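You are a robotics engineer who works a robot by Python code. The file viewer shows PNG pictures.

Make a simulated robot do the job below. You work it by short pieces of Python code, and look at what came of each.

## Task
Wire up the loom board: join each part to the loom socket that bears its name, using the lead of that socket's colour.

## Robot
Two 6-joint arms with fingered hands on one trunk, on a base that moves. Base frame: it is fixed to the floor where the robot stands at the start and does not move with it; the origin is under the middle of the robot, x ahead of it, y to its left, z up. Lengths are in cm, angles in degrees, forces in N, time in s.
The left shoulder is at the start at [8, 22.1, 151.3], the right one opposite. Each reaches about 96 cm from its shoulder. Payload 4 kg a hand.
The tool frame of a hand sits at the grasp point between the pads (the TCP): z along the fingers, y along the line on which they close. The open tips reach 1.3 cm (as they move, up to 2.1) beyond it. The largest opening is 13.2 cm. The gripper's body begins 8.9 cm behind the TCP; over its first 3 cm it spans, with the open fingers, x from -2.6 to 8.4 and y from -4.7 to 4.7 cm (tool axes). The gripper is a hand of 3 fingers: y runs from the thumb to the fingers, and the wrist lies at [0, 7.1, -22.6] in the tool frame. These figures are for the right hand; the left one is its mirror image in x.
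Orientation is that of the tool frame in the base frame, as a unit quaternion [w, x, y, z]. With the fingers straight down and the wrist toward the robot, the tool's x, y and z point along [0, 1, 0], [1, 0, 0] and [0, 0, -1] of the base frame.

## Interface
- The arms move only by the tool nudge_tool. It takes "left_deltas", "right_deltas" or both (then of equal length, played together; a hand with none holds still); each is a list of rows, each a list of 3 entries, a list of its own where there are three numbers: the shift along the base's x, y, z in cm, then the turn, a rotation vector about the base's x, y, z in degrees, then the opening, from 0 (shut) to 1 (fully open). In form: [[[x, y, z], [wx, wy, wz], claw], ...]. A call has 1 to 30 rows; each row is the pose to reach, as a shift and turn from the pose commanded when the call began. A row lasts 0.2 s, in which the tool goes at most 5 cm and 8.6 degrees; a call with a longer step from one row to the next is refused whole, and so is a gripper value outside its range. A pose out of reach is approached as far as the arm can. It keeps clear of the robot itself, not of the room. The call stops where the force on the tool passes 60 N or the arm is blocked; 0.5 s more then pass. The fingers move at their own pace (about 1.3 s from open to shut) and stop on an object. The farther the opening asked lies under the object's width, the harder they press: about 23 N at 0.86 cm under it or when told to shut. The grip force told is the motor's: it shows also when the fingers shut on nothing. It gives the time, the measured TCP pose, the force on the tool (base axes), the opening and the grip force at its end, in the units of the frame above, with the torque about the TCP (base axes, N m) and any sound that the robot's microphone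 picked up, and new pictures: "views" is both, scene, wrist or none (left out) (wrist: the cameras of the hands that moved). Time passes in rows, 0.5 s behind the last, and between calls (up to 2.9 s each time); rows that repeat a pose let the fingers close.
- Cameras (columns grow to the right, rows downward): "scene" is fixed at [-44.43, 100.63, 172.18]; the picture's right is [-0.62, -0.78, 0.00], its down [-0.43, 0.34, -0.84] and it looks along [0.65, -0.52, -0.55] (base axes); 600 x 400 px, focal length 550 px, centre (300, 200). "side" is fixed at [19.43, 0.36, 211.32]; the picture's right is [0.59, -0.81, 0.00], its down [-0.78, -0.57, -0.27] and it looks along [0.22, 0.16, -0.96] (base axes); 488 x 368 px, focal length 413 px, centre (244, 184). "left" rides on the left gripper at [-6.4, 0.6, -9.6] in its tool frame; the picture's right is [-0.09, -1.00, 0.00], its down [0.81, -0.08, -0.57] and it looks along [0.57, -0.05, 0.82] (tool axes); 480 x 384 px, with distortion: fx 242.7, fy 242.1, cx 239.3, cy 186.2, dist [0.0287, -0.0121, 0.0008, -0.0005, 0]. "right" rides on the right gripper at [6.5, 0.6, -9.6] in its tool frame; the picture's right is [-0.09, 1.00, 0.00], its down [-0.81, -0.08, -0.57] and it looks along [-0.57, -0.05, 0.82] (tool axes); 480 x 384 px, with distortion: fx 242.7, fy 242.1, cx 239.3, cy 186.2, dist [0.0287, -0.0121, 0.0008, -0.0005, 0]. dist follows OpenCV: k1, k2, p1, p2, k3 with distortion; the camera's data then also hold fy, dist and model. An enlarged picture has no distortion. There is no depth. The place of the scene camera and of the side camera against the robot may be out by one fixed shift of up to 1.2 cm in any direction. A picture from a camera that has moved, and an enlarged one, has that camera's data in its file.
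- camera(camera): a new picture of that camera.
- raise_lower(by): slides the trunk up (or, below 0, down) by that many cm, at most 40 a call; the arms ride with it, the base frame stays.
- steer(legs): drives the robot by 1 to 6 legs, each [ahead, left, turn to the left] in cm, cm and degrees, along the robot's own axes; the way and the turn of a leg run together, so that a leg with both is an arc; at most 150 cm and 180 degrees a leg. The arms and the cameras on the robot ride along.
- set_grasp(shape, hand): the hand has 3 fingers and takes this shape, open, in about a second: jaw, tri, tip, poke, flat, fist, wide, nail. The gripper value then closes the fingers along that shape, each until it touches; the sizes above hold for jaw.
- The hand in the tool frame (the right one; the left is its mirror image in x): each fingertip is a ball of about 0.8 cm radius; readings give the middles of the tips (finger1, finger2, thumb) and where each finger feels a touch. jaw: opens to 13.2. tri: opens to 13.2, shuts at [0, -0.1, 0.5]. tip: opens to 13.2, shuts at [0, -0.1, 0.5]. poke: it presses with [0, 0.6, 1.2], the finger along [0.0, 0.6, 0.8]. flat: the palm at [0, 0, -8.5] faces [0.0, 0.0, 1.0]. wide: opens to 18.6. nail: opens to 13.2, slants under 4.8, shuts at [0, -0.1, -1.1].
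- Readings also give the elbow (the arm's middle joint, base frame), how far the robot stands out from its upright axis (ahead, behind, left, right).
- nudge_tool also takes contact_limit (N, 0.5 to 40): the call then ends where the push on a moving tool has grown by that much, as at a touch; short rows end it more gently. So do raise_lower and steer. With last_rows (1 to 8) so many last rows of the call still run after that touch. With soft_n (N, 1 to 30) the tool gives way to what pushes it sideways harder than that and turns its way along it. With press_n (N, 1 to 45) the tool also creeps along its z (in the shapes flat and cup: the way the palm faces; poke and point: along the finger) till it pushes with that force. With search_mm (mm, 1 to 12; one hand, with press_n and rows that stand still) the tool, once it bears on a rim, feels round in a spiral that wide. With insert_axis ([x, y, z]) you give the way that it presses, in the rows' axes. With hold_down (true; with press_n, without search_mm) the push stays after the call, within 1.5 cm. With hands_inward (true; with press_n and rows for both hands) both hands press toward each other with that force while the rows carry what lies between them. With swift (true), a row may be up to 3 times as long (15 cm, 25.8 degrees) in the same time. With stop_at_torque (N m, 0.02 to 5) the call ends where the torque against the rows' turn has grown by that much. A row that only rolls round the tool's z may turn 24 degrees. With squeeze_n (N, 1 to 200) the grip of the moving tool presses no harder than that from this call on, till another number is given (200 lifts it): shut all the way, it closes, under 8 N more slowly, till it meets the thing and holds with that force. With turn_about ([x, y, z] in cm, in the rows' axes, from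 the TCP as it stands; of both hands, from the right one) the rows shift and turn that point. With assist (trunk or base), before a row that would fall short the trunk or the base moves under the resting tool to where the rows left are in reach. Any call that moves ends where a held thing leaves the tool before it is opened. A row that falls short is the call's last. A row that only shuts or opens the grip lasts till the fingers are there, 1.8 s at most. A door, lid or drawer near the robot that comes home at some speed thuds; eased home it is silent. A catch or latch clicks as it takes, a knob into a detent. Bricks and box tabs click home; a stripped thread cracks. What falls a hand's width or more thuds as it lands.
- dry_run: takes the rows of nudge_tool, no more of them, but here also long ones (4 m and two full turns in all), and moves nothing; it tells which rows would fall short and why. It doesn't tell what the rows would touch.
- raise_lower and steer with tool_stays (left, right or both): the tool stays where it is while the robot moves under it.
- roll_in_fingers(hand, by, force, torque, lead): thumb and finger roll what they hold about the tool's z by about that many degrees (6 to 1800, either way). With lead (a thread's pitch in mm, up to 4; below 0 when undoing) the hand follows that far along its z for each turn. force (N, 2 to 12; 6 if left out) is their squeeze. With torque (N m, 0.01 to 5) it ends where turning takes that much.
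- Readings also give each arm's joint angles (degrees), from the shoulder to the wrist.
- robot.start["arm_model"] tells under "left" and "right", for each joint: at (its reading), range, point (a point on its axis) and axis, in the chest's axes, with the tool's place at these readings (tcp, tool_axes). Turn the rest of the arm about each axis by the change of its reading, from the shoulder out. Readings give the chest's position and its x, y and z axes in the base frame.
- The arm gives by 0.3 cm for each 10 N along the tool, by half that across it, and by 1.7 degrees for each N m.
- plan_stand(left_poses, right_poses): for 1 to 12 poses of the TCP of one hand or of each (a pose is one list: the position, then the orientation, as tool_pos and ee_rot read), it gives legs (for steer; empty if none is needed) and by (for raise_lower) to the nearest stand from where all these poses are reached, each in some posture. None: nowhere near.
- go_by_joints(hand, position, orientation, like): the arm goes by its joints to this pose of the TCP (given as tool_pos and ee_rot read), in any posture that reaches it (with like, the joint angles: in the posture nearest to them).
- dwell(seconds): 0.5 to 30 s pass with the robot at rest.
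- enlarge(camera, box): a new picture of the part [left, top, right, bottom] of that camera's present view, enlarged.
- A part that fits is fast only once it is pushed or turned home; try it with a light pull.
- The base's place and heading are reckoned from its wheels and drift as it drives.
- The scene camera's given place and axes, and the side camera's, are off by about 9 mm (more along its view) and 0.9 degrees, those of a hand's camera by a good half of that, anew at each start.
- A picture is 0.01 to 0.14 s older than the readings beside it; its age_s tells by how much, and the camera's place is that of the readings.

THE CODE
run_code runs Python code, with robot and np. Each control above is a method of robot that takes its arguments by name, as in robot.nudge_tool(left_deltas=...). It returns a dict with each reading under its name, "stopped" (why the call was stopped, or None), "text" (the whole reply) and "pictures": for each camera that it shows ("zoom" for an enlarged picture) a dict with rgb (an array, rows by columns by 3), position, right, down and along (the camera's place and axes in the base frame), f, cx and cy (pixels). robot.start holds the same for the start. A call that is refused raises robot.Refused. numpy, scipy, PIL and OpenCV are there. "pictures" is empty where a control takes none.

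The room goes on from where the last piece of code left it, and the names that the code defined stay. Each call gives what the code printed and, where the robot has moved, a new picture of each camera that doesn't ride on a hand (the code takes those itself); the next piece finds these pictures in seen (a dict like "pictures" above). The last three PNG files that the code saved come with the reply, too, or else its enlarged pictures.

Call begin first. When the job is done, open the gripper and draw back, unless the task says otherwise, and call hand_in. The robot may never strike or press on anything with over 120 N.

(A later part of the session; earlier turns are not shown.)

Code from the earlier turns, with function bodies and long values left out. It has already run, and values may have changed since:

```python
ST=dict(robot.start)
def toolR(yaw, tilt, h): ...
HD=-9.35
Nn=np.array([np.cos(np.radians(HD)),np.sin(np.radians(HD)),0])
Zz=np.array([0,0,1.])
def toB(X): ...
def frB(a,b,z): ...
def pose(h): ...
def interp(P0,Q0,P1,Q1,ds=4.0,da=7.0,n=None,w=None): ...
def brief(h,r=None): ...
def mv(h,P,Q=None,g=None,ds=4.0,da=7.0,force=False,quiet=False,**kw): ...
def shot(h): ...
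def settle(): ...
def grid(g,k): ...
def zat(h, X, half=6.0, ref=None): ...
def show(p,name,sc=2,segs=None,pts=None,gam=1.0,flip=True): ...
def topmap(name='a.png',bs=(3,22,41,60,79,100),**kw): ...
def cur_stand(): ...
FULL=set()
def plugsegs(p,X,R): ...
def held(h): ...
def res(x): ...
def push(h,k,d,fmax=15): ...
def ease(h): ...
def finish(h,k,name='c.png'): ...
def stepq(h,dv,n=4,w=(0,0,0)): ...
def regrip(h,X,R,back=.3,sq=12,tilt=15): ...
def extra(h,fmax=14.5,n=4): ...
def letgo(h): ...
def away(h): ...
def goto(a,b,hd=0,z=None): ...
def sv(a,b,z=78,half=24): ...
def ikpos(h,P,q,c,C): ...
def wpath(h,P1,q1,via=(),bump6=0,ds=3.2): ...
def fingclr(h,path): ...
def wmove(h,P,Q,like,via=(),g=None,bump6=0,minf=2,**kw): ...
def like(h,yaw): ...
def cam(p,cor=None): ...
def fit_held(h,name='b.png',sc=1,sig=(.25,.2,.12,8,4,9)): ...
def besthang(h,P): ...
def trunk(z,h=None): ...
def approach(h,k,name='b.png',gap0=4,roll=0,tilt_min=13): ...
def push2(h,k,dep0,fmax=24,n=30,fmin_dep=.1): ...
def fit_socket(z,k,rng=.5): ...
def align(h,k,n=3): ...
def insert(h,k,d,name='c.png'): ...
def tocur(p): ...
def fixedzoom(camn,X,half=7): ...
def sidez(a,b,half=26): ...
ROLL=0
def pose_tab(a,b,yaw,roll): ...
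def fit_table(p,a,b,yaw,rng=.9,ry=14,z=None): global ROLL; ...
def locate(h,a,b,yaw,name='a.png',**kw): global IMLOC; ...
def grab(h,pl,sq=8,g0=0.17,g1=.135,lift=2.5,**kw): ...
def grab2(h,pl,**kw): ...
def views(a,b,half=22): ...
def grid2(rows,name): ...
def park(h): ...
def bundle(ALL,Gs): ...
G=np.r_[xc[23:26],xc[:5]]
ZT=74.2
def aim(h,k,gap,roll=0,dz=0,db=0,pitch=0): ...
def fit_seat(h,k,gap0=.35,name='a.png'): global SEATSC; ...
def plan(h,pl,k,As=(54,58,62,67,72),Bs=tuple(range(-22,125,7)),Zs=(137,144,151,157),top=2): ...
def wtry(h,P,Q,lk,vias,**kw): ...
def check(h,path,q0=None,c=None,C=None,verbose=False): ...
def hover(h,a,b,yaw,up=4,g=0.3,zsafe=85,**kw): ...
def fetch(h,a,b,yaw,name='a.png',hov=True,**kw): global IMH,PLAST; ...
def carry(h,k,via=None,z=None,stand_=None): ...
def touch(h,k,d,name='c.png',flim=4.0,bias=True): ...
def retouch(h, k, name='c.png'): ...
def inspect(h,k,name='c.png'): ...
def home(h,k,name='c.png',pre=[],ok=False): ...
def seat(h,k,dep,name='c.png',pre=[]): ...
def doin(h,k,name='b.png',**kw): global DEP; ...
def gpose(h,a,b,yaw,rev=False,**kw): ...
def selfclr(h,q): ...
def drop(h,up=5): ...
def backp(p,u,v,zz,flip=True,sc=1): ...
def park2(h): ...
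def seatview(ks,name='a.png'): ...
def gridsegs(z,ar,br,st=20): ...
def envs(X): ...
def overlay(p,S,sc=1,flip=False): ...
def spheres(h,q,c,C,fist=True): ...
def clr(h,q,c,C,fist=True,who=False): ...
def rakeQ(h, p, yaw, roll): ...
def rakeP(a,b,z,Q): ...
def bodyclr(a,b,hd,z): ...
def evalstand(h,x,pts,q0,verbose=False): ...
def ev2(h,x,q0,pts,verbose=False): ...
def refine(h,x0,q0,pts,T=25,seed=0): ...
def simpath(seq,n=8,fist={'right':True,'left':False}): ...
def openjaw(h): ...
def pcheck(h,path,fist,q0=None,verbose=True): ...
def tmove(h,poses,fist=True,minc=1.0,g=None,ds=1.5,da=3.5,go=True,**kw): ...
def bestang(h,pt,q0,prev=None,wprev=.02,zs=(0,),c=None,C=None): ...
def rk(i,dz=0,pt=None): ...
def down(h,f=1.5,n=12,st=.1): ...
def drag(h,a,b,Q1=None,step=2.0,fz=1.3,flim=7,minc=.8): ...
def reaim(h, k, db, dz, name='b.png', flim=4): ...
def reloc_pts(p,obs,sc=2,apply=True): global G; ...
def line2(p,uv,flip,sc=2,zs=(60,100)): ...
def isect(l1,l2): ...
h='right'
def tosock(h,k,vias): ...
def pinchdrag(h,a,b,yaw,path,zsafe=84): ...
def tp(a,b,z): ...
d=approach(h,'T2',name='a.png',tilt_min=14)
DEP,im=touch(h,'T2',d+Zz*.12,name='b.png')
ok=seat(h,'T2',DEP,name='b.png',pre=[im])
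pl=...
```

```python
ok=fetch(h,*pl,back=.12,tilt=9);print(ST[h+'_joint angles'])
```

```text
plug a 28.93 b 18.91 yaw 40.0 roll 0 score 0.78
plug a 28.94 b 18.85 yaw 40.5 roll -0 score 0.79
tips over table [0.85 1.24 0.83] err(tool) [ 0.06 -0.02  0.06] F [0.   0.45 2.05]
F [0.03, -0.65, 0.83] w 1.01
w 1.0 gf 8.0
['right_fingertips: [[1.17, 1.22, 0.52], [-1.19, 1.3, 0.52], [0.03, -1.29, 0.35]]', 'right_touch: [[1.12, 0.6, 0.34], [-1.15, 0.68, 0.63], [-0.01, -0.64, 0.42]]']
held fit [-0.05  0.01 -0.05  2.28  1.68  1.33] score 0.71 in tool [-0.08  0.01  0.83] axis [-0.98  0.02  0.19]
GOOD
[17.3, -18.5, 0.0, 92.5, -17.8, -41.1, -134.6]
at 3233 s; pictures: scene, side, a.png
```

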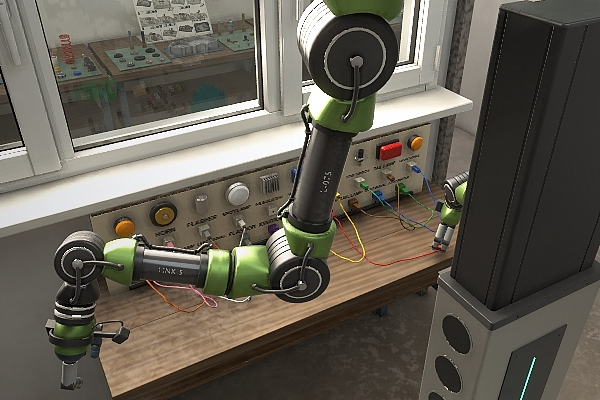

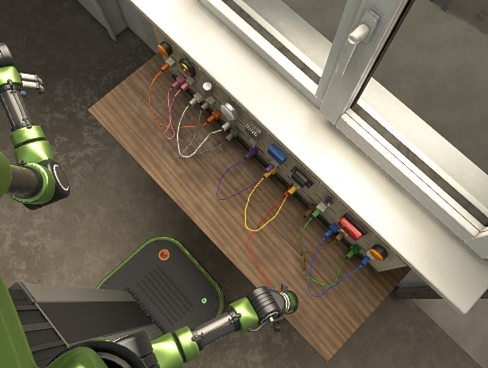

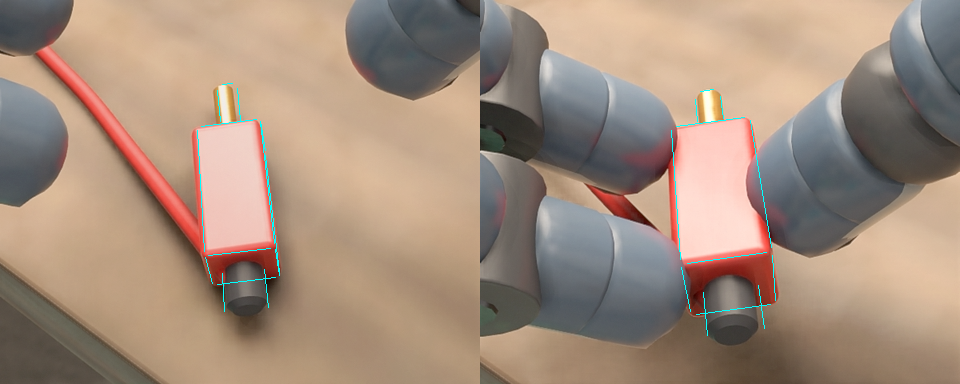

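```python
h='right'
P,Q=pose(h);print(toB(P),ST[h+'_width'],cur_stand())
mv(h,P+[0,0,6],Q,ds=1,force=True,contact_limit=3)
show(shot(h),'a.png',2,gam=.8)
topmap('b.png')
```

```text
[29.08 18.7  77.34] 1.0 (np.float64(65.29504425540038), np.float64(49.738549226973284), np.float64(-0.46309526881868024), np.float64(150.1))
right P [30.67 -4.22 83.61] B [29.03 18.75 83.61] F [0.4, 0.0, -0.2] w 1.0 gf 7.7 stop None
at 3236 s; pictures: scene, side, a.png, b.png
```

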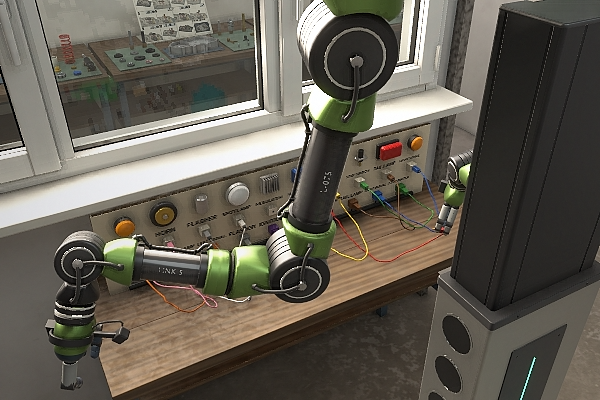

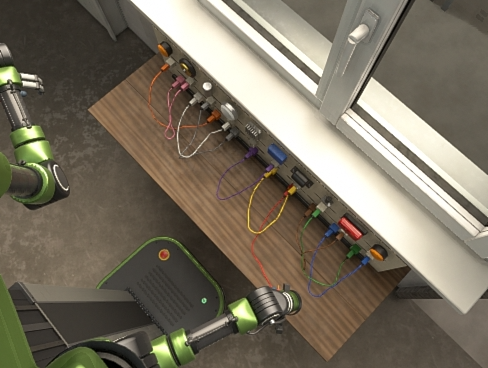

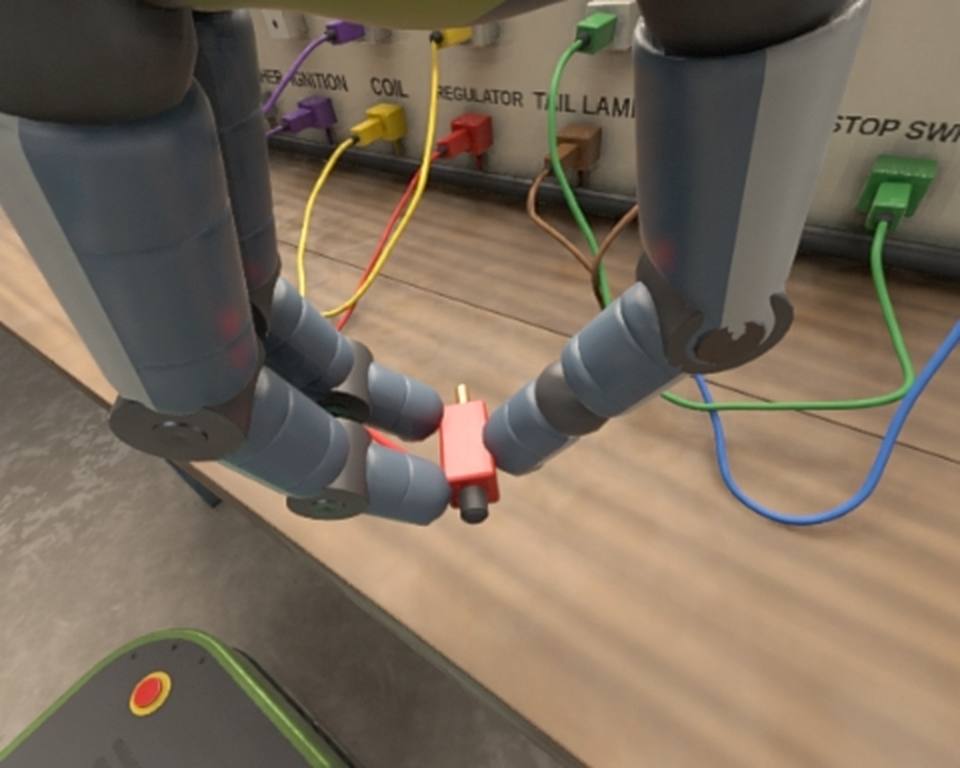

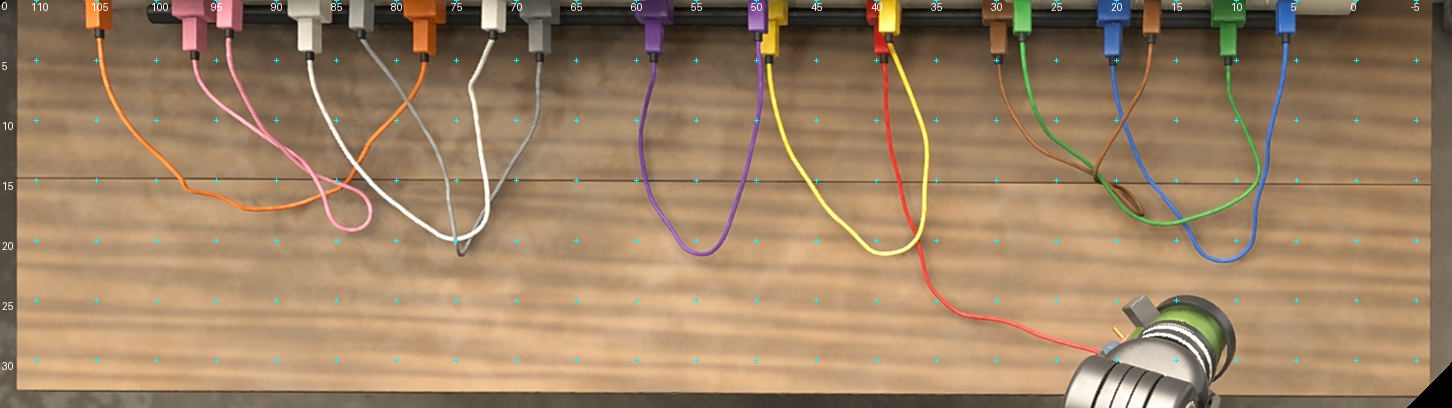

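```python
Qn=toolR(HD-40,15,h)
P,Q=pose(h)
path=interp(P,Q,frB(28,20,86),Qn,4,7);print(check(h,path,verbose=True))
```

```text
{'ok': np.True_, 'err': np.float64(0.0023872766158204257), 'margin': np.float64(9.303920527476933), 'arm': np.float64(16.424175372077897), 'body': np.float64(16.730350319123414), 'q': array([  -3.52,  -11.94,    0.  ,   99.98,  -38.88, -105.7 ,  -46.4 ]), 'jump': np.float64(11.713642611418308), 'self': np.float64(0.83378230960761)}
at 3236 s; pictures: none, as the robot has not moved
```

```python
mv(h,frB(28,20,86),Qn,ds=1,da=5,contact_limit=3)
show(shot(h),'a.png',2,gam=.8)
topmap('b.png')
```

```text
right P [31.84 -2.93 85.7 ] B [27.96 20.12 85.7 ] F [-0.7, 0.6, 0.2] w 0.99 gf 8.1 stop None
at 3240 s; pictures: scene, side, a.png, b.png
```

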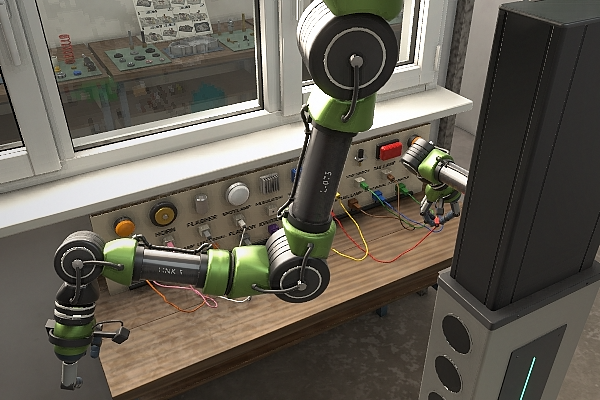

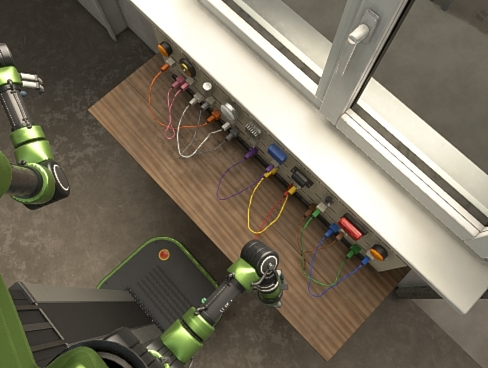

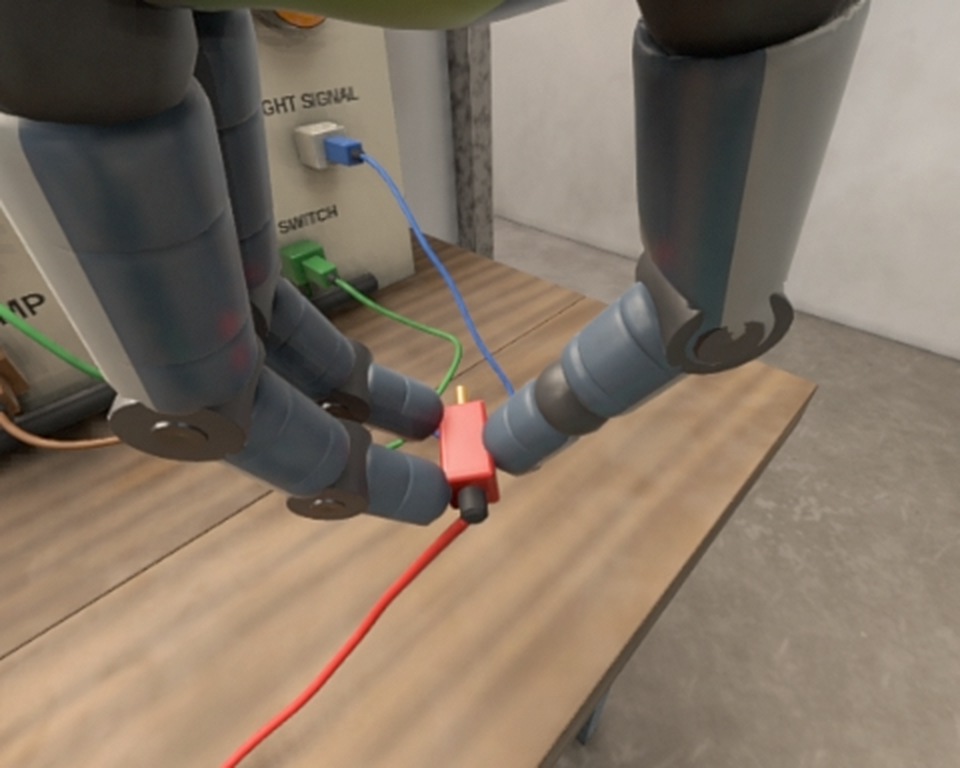

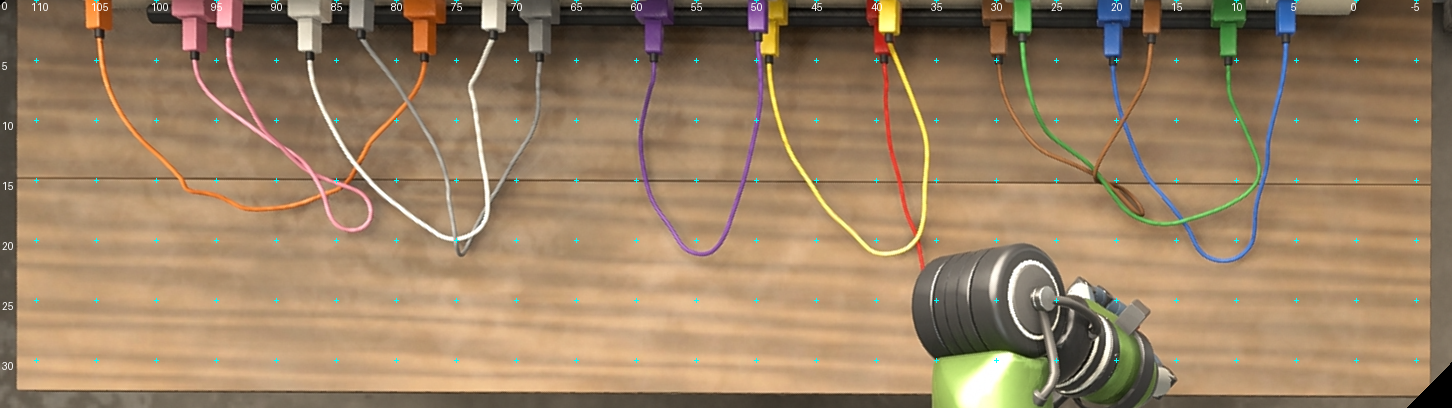

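```python
mv(h,frB(23,21,88),toolR(HD-10,18,h),ds=1,da=5,contact_limit=3)
print(plan(h,(23,50,0),'T4'))
goto(65,65,0,None)
brief(h)
show(shot(h),'a.png',2,gam=.8)
topmap('b.png')
```

```text
-55.0, -110.0], [18.0, 32.0, 0.0, 55.0, -38.0, -67.0, -94.0]), (20, (72, 104, 0, 151), [35.0, 23.0, 0.0, 38.0, -39.0, -41.0, -97.0], [18.0, 38.0, 0.0, 32.0, -44.0, -54.0, -82.0]), (11, (67, 76, 0, 137), [-2.0, -8.0, 0.0, 102.0, -35.0, -89.0, -86.0], [-12.0, 21.0, 0.0, 85.0, -42.0, -100.0, -83.0]), (8, (65, 50, 0, 144), [-41.0, 6.0, 0.0, 75.0, -31.0, -100.0, -46.0], [-38.0, 39.0, 0.0, 43.0, -38.0, -99.0, -48.0]), (10, (72, 69, 0, 137), [-12.0, 1.0, 0.0, 93.0, -36.0, -95.0, -78.0], [-18.0, 32.0, 0.0, 68.0, -42.0, -99.0, -74.0]), (38, (67, 111, 0, 137), [46.0, 15.0, 0.0, 76.0, -22.0, -62.0, -127.0], [26.0, 28.0, 0.0, 74.0, -31.0, -74.0, -110.0]), (47, (67, 111, 0, 144), [46.0, 17.0, 0.0, 61.0, -25.0, -50.0, -121.0], [26.0, 28.0, 0.0, 62.0, -34.0, -64.0, -104.0]), (22, (67, 111, 0, 151), [46.0, 26.0, 0.0, 34.0, -35.0, -34.0, -107.0], [26.0, 32.0, 0.0, 44.0, -39.0, -53.0, -93.0]), (37, (62, 111, 0, 137), [50.0, 9.0, 0.0, 84.0, -19.0, -62.0, -133.0], [29.0, 21.0, 0.0, 85.0, -30.0, -76.0, -115.0]), (41, (62, 111, 0, 144), [50.0, 11.0, 0.0, 69.0, -22.0, -50.0, -128.0], [29.0, 20.0, 0.0, 75.0, -32.0, -67.0, -109.0]), (36, (62, 111, 0, 151), [50.0, 17.0, 0.0, 48.0, -29.0, -37.0, -118.0], [29.0, 22.0, 0.0, 60.0, -36.0, -56.0, -101.0]), (40, (72, 111, 0, 137), [42.0, 21.0, 0.0, 67.0, -24.0, -61.0, -122.0], [24.0, 36.0, 0.0, 60.0, -33.0, -70.0, -105.0]), (33, (72, 111, 0, 144), [42.0, 25.0, 0.0, 49.0, -29.0, -48.0, -114.0], [24.0, 38.0, 0.0, 45.0, -37.0, -60.0, -97.0]), (9, (58, 62, 0, 151), [-32.0, -10.0, 0.0, 80.0, -33.0, -86.0, -48.0], [-31.0, 15.0, 0.0, 69.0, -40.0, -97.0, -55.0]), (11, (62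, 90, 0, 144), [25.0, -10.0, 0.0, 93.0, -32.0, -64.0, -102.0], [4.0, 10.0, 0.0, 88.0, -39.0, -84.0, -90.0]), (8, (72, 62, 0, 137), [-22.0, 4.0, 0.0, 89.0, -35.0, -100.0, -70.0], [-24.0, 37.0, 0.0, 59.0, -42.0, -101.0, -67.0]), (8, (54, 62, 0, 157), [-37.0, -9.0, 0.0, 68.0, -32.0, -79.0, -38.0], [-34.0, 12.0, 0.0, 63.0, -39.0, -91.0, -47.0]), (10, (62, 90, 0, 137), [25.0, -11.0, 0.0, 106.0, -30.0, -75.0, -108.0], [4.0, 11.0, 0.0, 98.0, -39.0, -93.0, -98.0]), (8, (58, 69, 0, 157), [-19.0, -9.0, 0.0, 68.0, -38.0, -70.0, -51.0], [-24.0, 13.0, 0.0, 63.0, -41.0, -85.0, -54.0]), (7, (54, 48, 0, 151), [-55.0, 1.0, 0.0, 69.0, -24.0, -97.0, -29.0], [-47.0, 27.0, 0.0, 52.0, -35.0, -102.0, -39.0]), (7, (54, 55, 0, 151), [-48.0, -8.0, 0.0, 78.0, -28.0, -94.0, -35.0], [-41.0, 17.0, 0.0, 67.0, -38.0, -102.0, -47.0]), (7, (62, 62, 0, 144), [-28.0, -8.0, 0.0, 91.0, -34.0, -95.0, -58.0], [-29.0, 20.0, 0.0, 74.0, -41.0, -103.0, -63.0]), (9, (62, 83, 0, 151), [12.0, -9.0, 0.0, 80.0, -38.0, -62.0, -83.0], [-5.0, 11.0, 0.0, 76.0, -42.0, -81.0, -76.0]), (8, (62, 76, 0, 151), [-2.0, -10.0, 0.0, 81.0, -38.0, -70.0, -71.0], [-13.0, 13.0, 0.0, 73.0, -42.0, -86.0, -69.0]), (6, (72, 55, 0, 137), [-30.0, 9.0, 0.0, 83.0, -34.0, -104.0, -62.0], [-30.0, 44.0, 0.0, 46.0, -41.0, -100.0, -59.0]), (7, (67, 69, 0, 137), [-14.0, -6.0, 0.0, 101.0, -36.0, -96.0, -77.0], [-20.0, 24.0, 0.0, 81.0, -43.0, -104.0, -77.0]), (7, (62, 69, 0, 144), [-16.0, -12.0, 0.0, 95.0, -36.0, -87.0, -68.0], [-22.0, 15.0, 0.0, 81.0, -42.0, -99.0, -70.0]), (5, (62, 48, 0, 144), [-46.0, 5.0, 0.0, 77.0, -29.0, -103.0, -42.0], [-41.0, 36.0, 0.0, 48.0, -38.0, -103.0, -47.0]), (5, (62, 55, 0, 144), [-38.0, -2.0, 0.0, 85.0, -32.0, -100.0, -49.0], [-35.0, 27.0, 0.0, 64.0, -40.0, -104.0, -55.0]), (6, (62, 83, 0, 144), [12.0, -13.0, 0.0, 96.0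, -35.0, -71.0, -90.0], [-5.0, 10.0, 0.0, 88.0, -41.0, -90.0, -84.0]), (4, (58, 62, 0, 144), [-32.0, -13.0, 0.0, 96.0, -33.0, -96.0, -54.0], [-31.0, 14.0, 0.0, 83.0, -42.0, -106.0, -63.0]), (5, (62, 76, 0, 144), [-2.0, -14.0, 0.0, 96.0, -36.0, -79.0, -79.0], [-13.0, 12.0, 0.0, 86.0, -42.0, -95.0, -77.0]), (3, (67, 62, 0, 137), [-25.0, -3.0, 0.0, 97.0, -35.0, -102.0, -68.0], [-26.0, 28.0, 0.0, 74.0, -43.0, -106.0, -70.0]), (5, (62, 83, 0, 137), [12.0, -14.0, 0.0, 109.0, -33.0, -81.0, -97.0], [-5.0, 11.0, 0.0, 98.0, -41.0, -98.0, -91.0]), (4, (62, 76, 0, 137), [-2.0, -15.0, 0.0, 109.0, -35.0, -89.0, -85.0], [-13.0, 13.0, 0.0, 96.0, -43.0, -103.0, -84.0]), (2, (72, 55, 0, 144), [-30.0, 11.0, 0.0, 69.0, -33.0, -93.0, -55.0], [-30.0, 54.0, 0.0, 14.0, -40.0, -83.0, -45.0]), (3, (62, 69, 0, 137), [-16.0, -14.0, 0.0, 108.0, -36.0, -97.0, -74.0], [-22.0, 16.0, 0.0, 92.0, -44.0, -108.0, -78.0]), (1, (67, 55, 0, 137), [-34.0, 3.0, 0.0, 92.0, -34.0, -107.0, -60.0], [-33.0, 34.0, 0.0, 63.0, -42.0, -107.0, -62.0]), (2, (54, 62, 0, 151), [-37.0, -14.0, 0.0, 84.0, -31.0, -88.0, -44.0], [-34.0, 10.0, 0.0, 77.0, -40.0, -100.0, -54.0]), (1, (58, 48, 0, 144), [-50.0, 1.0, 0.0, 82.0, -28.0, -106.0, -39.0], [-44.0, 30.0, 0.0, 60.0, -38.0, -108.0, -48.0]), (1, (58, 55, 0, 144), [-43.0, -7.0, 0.0, 90.0, -30.0, -102.0, -46.0], [-38.0, 21.0, 0.0, 73.0, -40.0, -108.0, -55.0]), (2, (58, 69, 0, 151), [-19.0, -14.0, 0.0, 84.0, -36.0, -79.0, -58.0], [-24.0, 10.0, 0.0, 77.0, -41.0, -93.0, -62.0]), (0, (54, 69, 0, 157), [-22.0, -14.0, 0.0, 72.0, -37.0, -71.0, -48.0], [-26.0, 6.0, 0.0, 71.0, -41.0, -88.0, -54.0]), (-1, (62, 62, 0, 137), [-28.0, -10.0, 0.0, 104.0, -35.0, -104.0, -65.0], [-29.0, 21.0, 0.0, 85.0, -44.0, -111.0, -71.0]), (-2, (54, 55, 0, 144), [-48.0, -11.0, 0.0, 94.0, -29.0, -105.0, -41.0],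 [-41.0, 16.0, 0.0, 81.0, -40.0, -112.0, -55.0]), (-3, (54, 48, 0, 144), [-55.0, -3.0, 0.0, 86.0, -26.0, -108.0, -34.0], [-47.0, 24.0, 0.0, 68.0, -38.0, -112.0, -47.0]), (-4, (58, 62, 0, 137), [-32.0, -15.0, 0.0, 109.0, -34.0, -106.0, -61.0], [-31.0, 16.0, 0.0, 93.0, -44.0, -114.0, -71.0]), (-38, (67, 55, 0, 151), [-34.0, 9.0, 0.0, 60.0, -32.0, -85.0, -45.0], [-33.0, 49.0, 0.0, 11.0, -40.0, -79.0, -38.0]), (-99, (65, 50, 0, 151), [-41.0, 11.0, 0.0, 56.0, -30.0, -88.0, -39.0], [-38.0, 42.0, 0.0, 26.0, -37.0, -88.0, -40.0]), (-99, (65, 50, 0, 157), [-41.0, 23.0, 0.0, 25.0, -32.0, -72.0, -29.0], [-38.0, 41.0, 0.0, 21.0, -36.0, -83.0, -36.0]), (-99, (67, 48, 0, 151), [-41.0, 17.0, 0.0, 48.0, -30.0, -86.0, -38.0], [-38.0, 45.0, 0.0, 24.0, -36.0, -88.0, -40.0]), (-99, (62, 48, 0, 151), [-46.0, 10.0, 0.0, 58.0, -28.0, -91.0, -35.0], [-41.0, 48.0, 0.0, 13.0, -37.0, -84.0, -33.0]), (-99, (62, 48, 0, 157), [-46.0, 20.0, 0.0, 31.0, -29.0, -75.0, -27.0], [-41.0, 39.0, 0.0, 25.0, -35.0, -86.0, -35.0]), (-99, (67, 55, 0, 157), [-34.0, 18.0, 0.0, 34.0, -34.0, -71.0, -36.0], [-33.0, 41.0, 0.0, 20.0, -38.0, -79.0, -39.0]), (-99, (62, 55, 0, 157), [-38.0, 9.0, 0.0, 48.0, -32.0, -77.0, -36.0], [-35.0, 35.0, 0.0, 30.0, -38.0, -83.0, -39.0]), (-99, (72, 48, 0, 137), [-37.0, 16.0, 0.0, 75.0, -33.0, -106.0, -54.0], [-35.0, 56.0, 0.0, 24.0, -38.0, -95.0, -48.0]), (-99, (72, 48, 0, 144), [-37.0, 18.0, 0.0, 59.0, -31.0, -95.0, -47.0], [-35.0, 51.0, 0.0, 24.0, -37.0, -92.0, -45.0]), (-99, (72, 48, 0, 151), [-37.0, 28.0, 0.0, 31.0, -32.0, -78.0, -37.0], [-35.0, 48.0, 0.0, 20.0, -36.0, -86.0, -42.0]), (-99, (58, 48, 0, 157), [-50.0, 13.0, 0.0, 42.0, -27.0, -81.0, -26.0], [-44.0, 35.0, 0.0, 30.0, -35.0, -88.0, -33.0]), (-99, (72, 55, 0, 151), [-30.0, 17.0, 0.0, 48.0, -34.0, -81.0, -46.0], [-30.0, 47.0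, 0.0, 20.0, -39.0, -82.0, -44.0]), (-99, (67, 62, 0, 157), [-25.0, 10.0, 0.0, 46.0, -37.0, -70.0, -45.0], [-26.0, 39.0, 0.0, 20.0, -42.0, -75.0, -42.0]), (-99, (72, 62, 0, 151), [-22.0, 11.0, 0.0, 57.0, -36.0, -78.0, -54.0], [-24.0, 45.0, 0.0, 20.0, -42.0, -78.0, -47.0]), (-99, (72, 62, 0, 157), [-22.0, 22.0, 0.0, 27.0, -40.0, -64.0, -42.0], [-24.0, 42.0, 0.0, 20.0, -40.0, -75.0, -46.0]), (-99, (72, 69, 0, 157), [-12.0, 16.0, 0.0, 37.0, -41.0, -62.0, -52.0], [-18.0, 40.0, 0.0, 20.0, -43.0, -70.0, -49.0]), (-99, (72, 76, 0, 157), [-2.0, 14.0, 0.0, 41.0, -43.0, -57.0, -60.0], [-11.0, 40.0, 0.0, 20.0, -46.0, -65.0, -52.0]), (-99, (72, 83, 0, 157), [9.0, 15.0, 0.0, 39.0, -45.0, -51.0, -67.0], [-4.0, 51.0, 0.0, -5.0, -54.0, -52.0, -44.0]), (-99, (72, 90, 0, 157), [19.0, 19.0, 0.0, 32.0, -48.0, -43.0, -71.0], [4.0, 51.0, 0.0, -5.0, -57.0, -47.0, -48.0])]
stand [ 64.6  65.3  -0.4 150. ]
right P [38.55 12.78 88.16] B [22.45 36.29 88.16] F [0.4, 0.0, -0.6] w 0.99 gf 8.2 stop None
at 3244 s; pictures: scene, side, a.png, b.png
```

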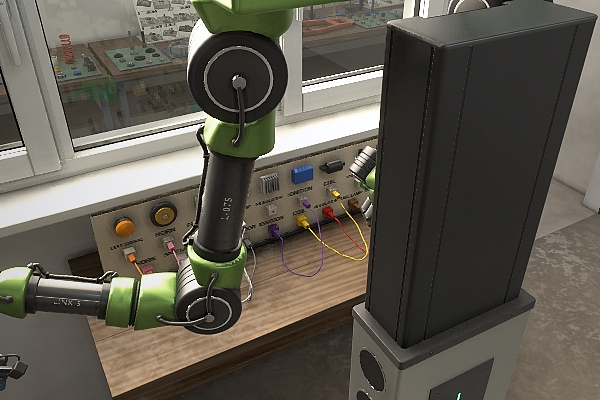

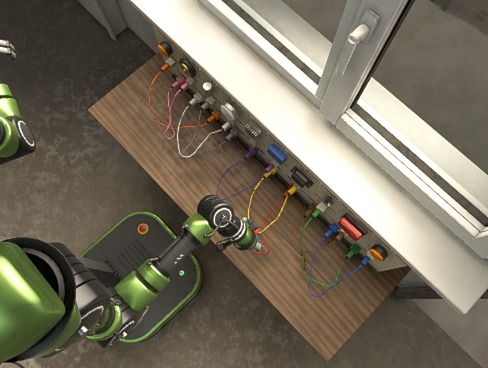

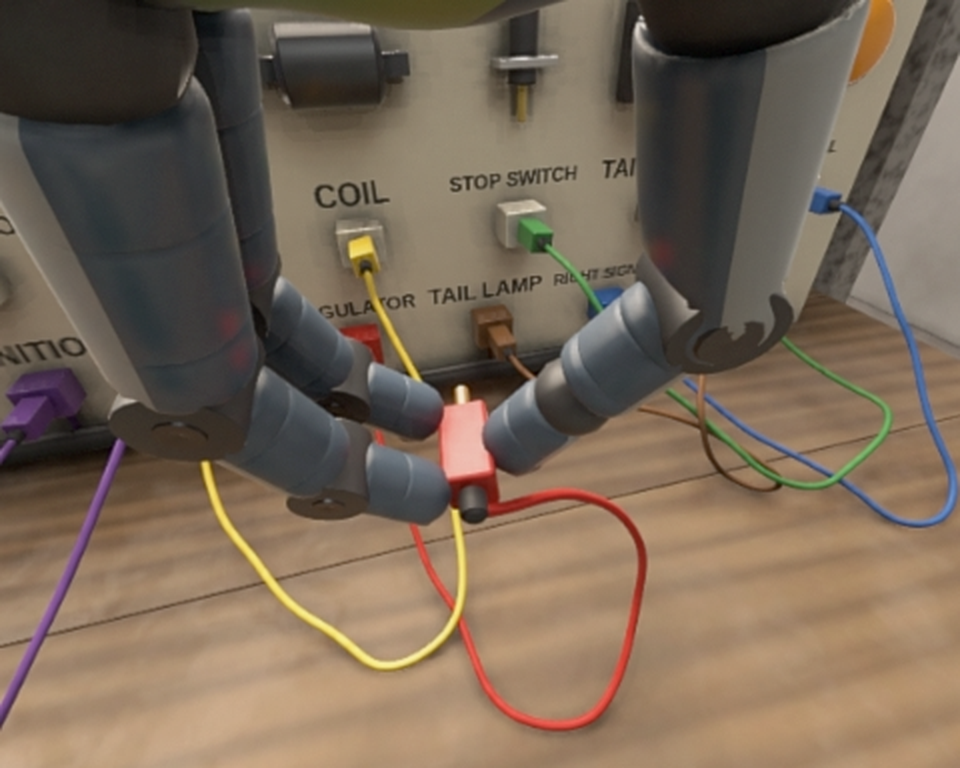

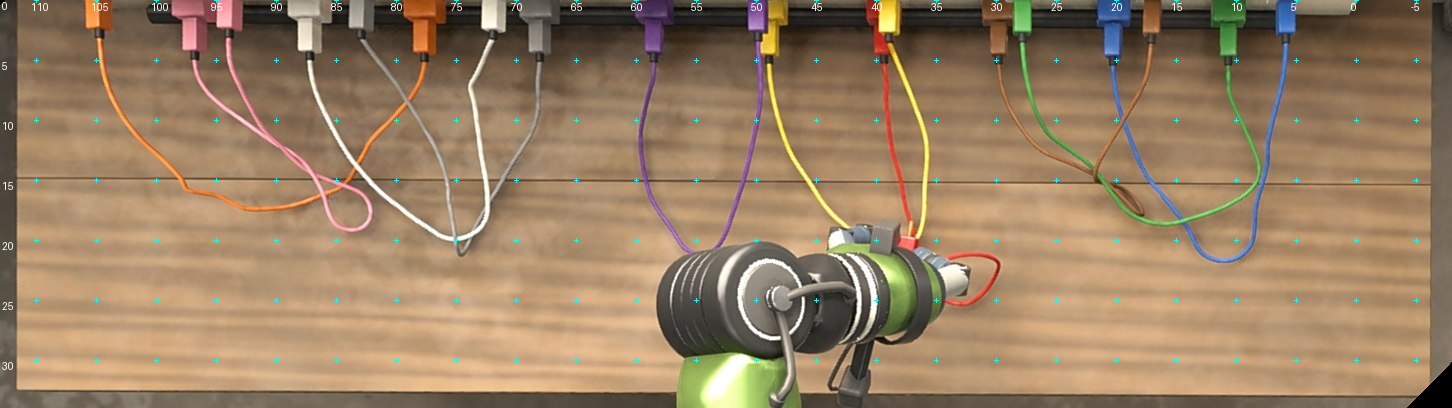

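```python
L=plan(h,(23,50,0),'T4')
for l in L[:30]: print(l)
print(toB(pose('left')[0]))
```

```text
right T4 (20, (65, 65, 0, 151), [-21.0, -2.0, 0.0, 73.0, -35.0, -81.0, -56.0], [-25.0, 25.0, 0.0, 56.0, -41.0, -89.0, -57.0])
right T4 (21, (65, 65, 0, 157), [-21.0, 4.0, 0.0, 54.0, -37.0, -70.0, -49.0], [-25.0, 32.0, 0.0, 33.0, -42.0, -77.0, -46.0])
(20, (65, 65, 0, 151), [-21.0, -2.0, 0.0, 73.0, -35.0, -81.0, -56.0], [-25.0, 25.0, 0.0, 56.0, -41.0, -89.0, -57.0])
(21, (65, 65, 0, 157), [-21.0, 4.0, 0.0, 54.0, -37.0, -70.0, -49.0], [-25.0, 32.0, 0.0, 33.0, -42.0, -77.0, -46.0])
(21, (67, 62, 0, 151), [-25.0, 3.0, 0.0, 67.0, -35.0, -82.0, -53.0], [-26.0, 32.0, 0.0, 43.0, -41.0, -87.0, -52.0])
(16, (62, 62, 0, 151), [-28.0, -4.0, 0.0, 75.0, -34.0, -84.0, -51.0], [-29.0, 22.0, 0.0, 60.0, -40.0, -93.0, -54.0])
(23, (62, 62, 0, 157), [-28.0, 1.0, 0.0, 57.0, -35.0, -74.0, -44.0], [-29.0, 27.0, 0.0, 40.0, -41.0, -82.0, -45.0])
(15, (67, 69, 0, 144), [-14.0, -5.0, 0.0, 88.0, -36.0, -86.0, -70.0], [-20.0, 23.0, 0.0, 70.0, -42.0, -95.0, -69.0])
(22, (67, 69, 0, 151), [-14.0, -1.0, 0.0, 71.0, -37.0, -76.0, -62.0], [-20.0, 25.0, 0.0, 54.0, -42.0, -86.0, -60.0])
(19, (67, 69, 0, 157), [-14.0, 5.0, 0.0, 52.0, -40.0, -66.0, -54.0], [-20.0, 33.0, 0.0, 31.0, -44.0, -74.0, -49.0])
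(17, (62, 69, 0, 157), [-16.0, -3.0, 0.0, 62.0, -39.0, -68.0, -53.0], [-22.0, 20.0, 0.0, 52.0, -42.0, -81.0, -53.0])
(15, (58, 62, 0, 157), [-32.0, -4.0, 0.0, 63.0, -34.0, -77.0, -41.0], [-31.0, 19.0, 0.0, 54.0, -40.0, -88.0, -47.0])
(16, (72, 62, 0, 144), [-22.0, 6.0, 0.0, 76.0, -35.0, -90.0, -62.0], [-24.0, 39.0, 0.0, 44.0, -41.0, -91.0, -59.0])
(19, (72, 69, 0, 144), [-12.0, 3.0, 0.0, 80.0, -36.0, -85.0, -71.0], [-18.0, 32.0, 0.0, 55.0, -42.0, -90.0, -66.0])
(20, (72, 69, 0, 151), [-12.0, 7.0, 0.0, 62.0, -37.0, -74.0, -63.0], [-18.0, 38.0, 0.0, 32.0, -43.0, -77.0, -55.0])
(15, (62, 55, 0, 151), [-38.0, 2.0, 0.0, 68.0, -31.0, -89.0, -43.0], [-35.0, 30.0, 0.0, 46.0, -39.0, -93.0, -46.0])
(16, (67, 76, 0, 144), [-2.0, -6.0, 0.0, 89.0, -36.0, -80.0, -79.0], [-12.0, 20.0, 0.0, 75.0, -42.0, -92.0, -76.0])
(19, (67, 76, 0, 151), [-2.0, -3.0, 0.0, 73.0, -38.0, -70.0, -71.0], [-12.0, 21.0, 0.0, 60.0, -42.0, -82.0, -67.0])
(26, (67, 76, 0, 157), [-2.0, 4.0, 0.0, 54.0, -42.0, -60.0, -62.0], [-12.0, 27.0, 0.0, 41.0, -44.0, -72.0, -57.0])
(14, (62, 76, 0, 157), [-2.0, -5.0, 0.0, 64.0, -41.0, -61.0, -63.0], [-13.0, 16.0, 0.0, 58.0, -43.0, -77.0, -61.0])
(20, (58, 55, 0, 157), [-43.0, 3.0, 0.0, 55.0, -30.0, -81.0, -33.0], [-38.0, 29.0, 0.0, 38.0, -38.0, -87.0, -38.0])
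(14, (72, 76, 0, 137), [-2.0, -0.0, 0.0, 95.0, -35.0, -89.0, -86.0], [-11.0, 29.0, 0.0, 73.0, -42.0, -96.0, -81.0])
(23, (72, 76, 0, 144), [-2.0, 1.0, 0.0, 81.0, -36.0, -79.0, -79.0], [-11.0, 29.0, 0.0, 61.0, -42.0, -87.0, -73.0])
(30, (72, 76, 0, 151), [-2.0, 6.0, 0.0, 64.0, -38.0, -68.0, -71.0], [-11.0, 33.0, 0.0, 42.0, -43.0, -76.0, -63.0])
(16, (54, 55, 0, 157), [-48.0, -2.0, 0.0, 61.0, -28.0, -83.0, -30.0], [-41.0, 21.0, 0.0, 51.0, -37.0, -92.0, -39.0])
(16, (67, 83, 0, 137), [10.0, -7.0, 0.0, 102.0, -34.0, -82.0, -96.0], [-4.0, 19.0, 0.0, 88.0, -41.0, -96.0, -89.0])
(17, (67, 83, 0, 144), [10.0, -6.0, 0.0, 89.0, -35.0, -73.0, -89.0], [-4.0, 18.0, 0.0, 77.0, -41.0, -87.0, -82.0])
(21, (67, 83, 0, 151), [10.0, -2.0, 0.0, 72.0, -38.0, -62.0, -81.0], [-4.0, 20.0, 0.0, 63.0, -42.0, -78.0, -74.0])
(27, (67, 83, 0, 157), [10.0, 4.0, 0.0, 53.0, -43.0, -53.0, -71.0], [-4.0, 24.0, 0.0, 46.0, -45.0, -68.0, -64.0])
(15, (62, 83, 0, 157), [12.0, -4.0, 0.0, 63.0, -43.0, -53.0, -74.0], [-5.0, 14.0, 0.0, 61.0, -43.0, -72.0, -68.0])
(19, (72, 83, 0, 137), [9.0, 1.0, 0.0, 94.0, -34.0, -83.0, -95.0], [-4.0, 27.0, 0.0, 75.0, -41.0, -92.0, -87.0])
(27, (72, 83, 0, 144), [9.0, 2.0, 0.0, 80.0, -35.0, -73.0, -88.0], [-4.0, 27.0, 0.0, 64.0, -41.0, -83.0, -79.0])
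[ 42.11 130.35  95.41]
at 3244 s; pictures: none, as the robot has not moved
```

```python
mv(h,frB(19,37,88.5),toolR(HD,18,h),ds=1,da=5,contact_limit=3)
goto(69.5,80,0,151.5)
brief(h)
im=tosock(h,'T4',[[]])
brief(h)
topmap('b.png')
```

```text
right P [42.   13.11 88.43] B [19.04 36.88 88.43] F [0.0, 0.2, 0.6] w 0.99 gf 7.6 stop None
stand [ 69.8  80.3  -0.1 151.5]
right P [38.23 29.09 90.  ] B [24.   52.53 90.  ] F [0.2, 0.7, -0.6] w 0.99 gf 7.9 stop None
reloc [ 0.   -0.    0.56  0.  ] {'T4': 0.0}
right P [49.43 33.29 87.02] B [13.1  57.   87.02] F [-0.9, -0.2, -0.3] w 0.99 gf 7.9 stop None
at 3253 s; pictures: scene, side, c.png, b.png
```

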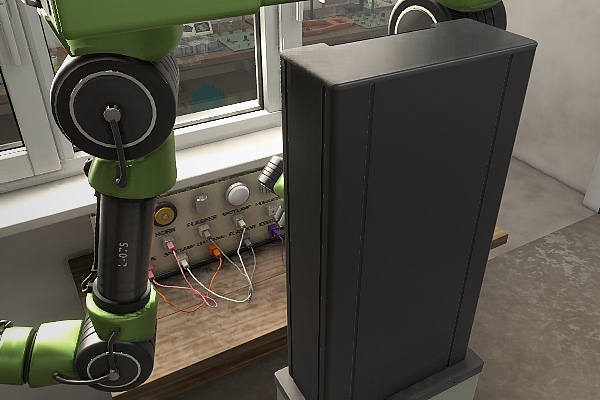

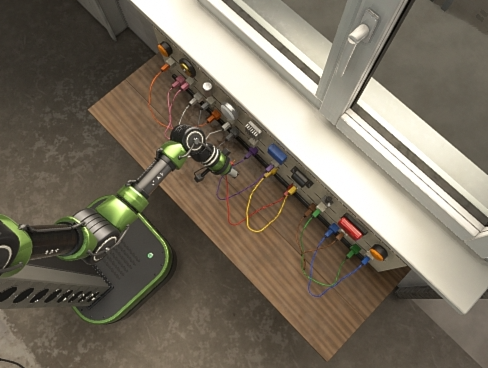

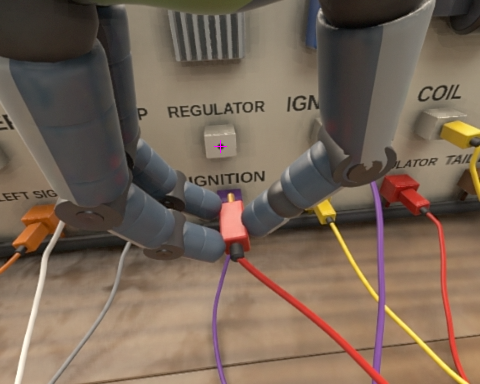

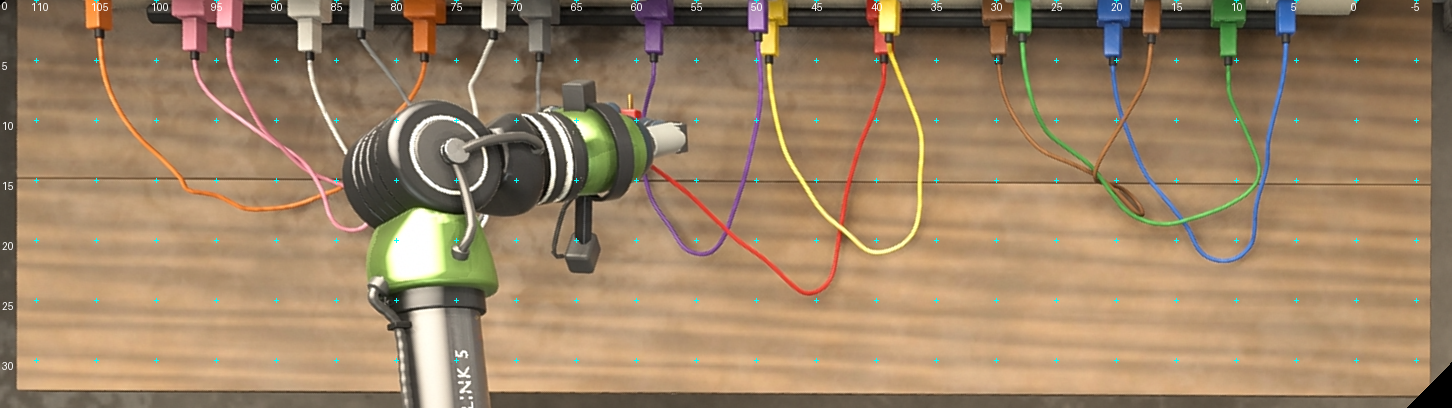

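```python
d=approach(h,'T4',name='a.png',tilt_min=14); DEP,im=touch(h,'T4',d+Zz*.1,name='b.png')
brief(h)
```

```text
held fit [-0.02 -0.   -0.01 -0.61  0.92  0.15] score 0.72 in tool [-0.06  0.01  0.84] axis [-0.98  0.03  0.2 ]
meas: gap 1.30 db 0.14 dz 0.15 yaw -0.6 pitch 0.9 | plug 0.67 ring 0.98 shift -0.03 0.01
meas: gap 0.59 db -0.00 dz -0.04 yaw -0.3 pitch 0.4 | plug 0.70 ring 0.99 shift -0.09 0.05
tilt 13.8 q [-8.0, 22.0, 0.0, 59.1, -42.8, -78.8, -68.0]
touch -0.28:-0.1 0.06:0.2 -0.06:1.0 0.04:2.4 0.06:4.1 []
right P [57.09 33.29 87.5 ] B [ 5.46 57.57 87.5 ] F [-4.3, 0.7, 4.4] w 0.87 gf 7.6 stop None
at 3264 s; pictures: scene, side, a.png, b.png
```

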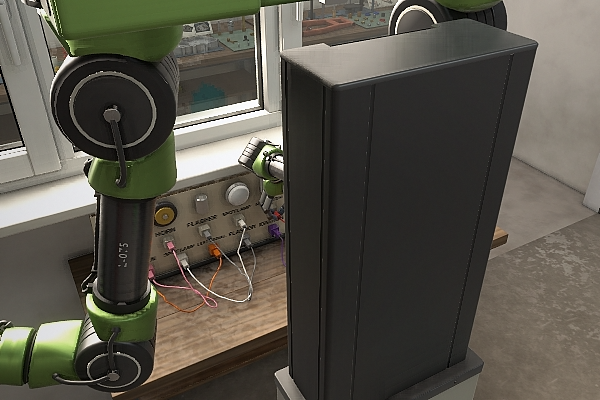

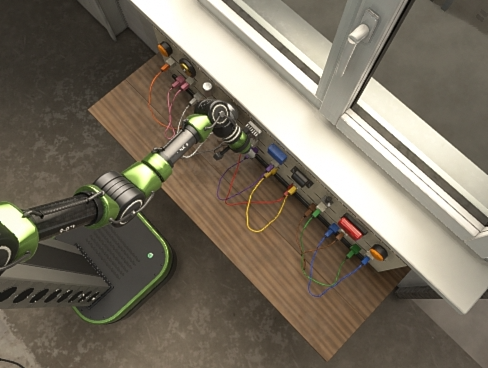

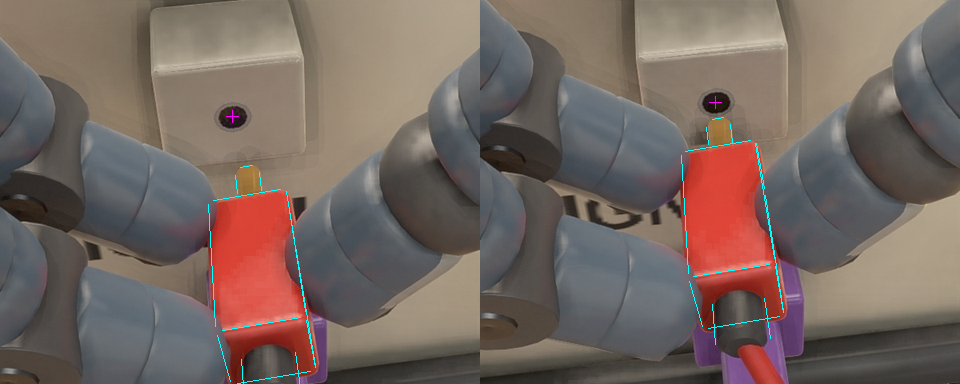

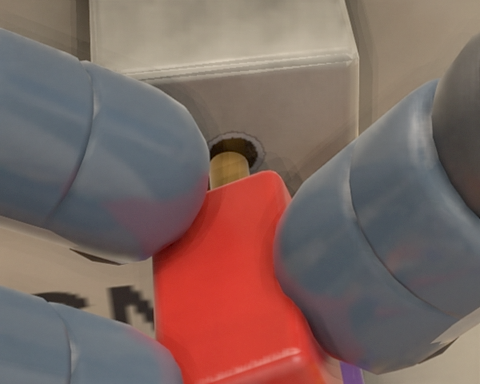

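```python
z=zat(h,grid(G,'T4')-1.8*Nn,3.2);show(z,'a.png',2,gam=.75,segs=plugsegs(z,*held(h)))
z=fixedzoom('side',grid(G,'T4')-Nn*2,6.0);show(z,'b.png',2,gam=.8)
print({k:v for k,v in ST.items() if k.startswith('right')})
```

```text
{'right_tool_pos': [57.09, 33.29, 87.5], 'right_ee_rot': [0.12, 0.048, 0.992, -0.008], 'right_force': [-4.3, 0.7, 4.4], 'right_wrist_torque': [-0.01, 0.0, -0.01], 'right_width': 0.87, 'right_gripper_force': 7.6, 'right_shape': 'jaw', 'right_fingertips': [[1.17, 1.22, 0.52], [-1.23, 1.0, 0.43], [-0.09, -1.1, 0.29]], 'right_joint angles': [-7.9, 23.6, 0.0, 57.2, -42.8, -78.5, -67.8], 'right_elbow': [19.22, 38.93, 118.79], 'right_mean force': [-4.11, 0.34, 3.14], "right joints allow a turn about the tool's z of": [260.0, -80.0], 'right hand out of reach, approached as far as the arm can': 'row 6 (row 6: joint 5 at its end (1 is at the shoulder); short by 0.4 cm and 0.0 degrees)', 'right_touch': [[1.11, 0.74, 0.44], [-0.88, 0.83, 1.01], [0.12, -0.5, 0.49]], 'right_still pressing with': 8}
at 3264 s; pictures: a.png, b.png
```

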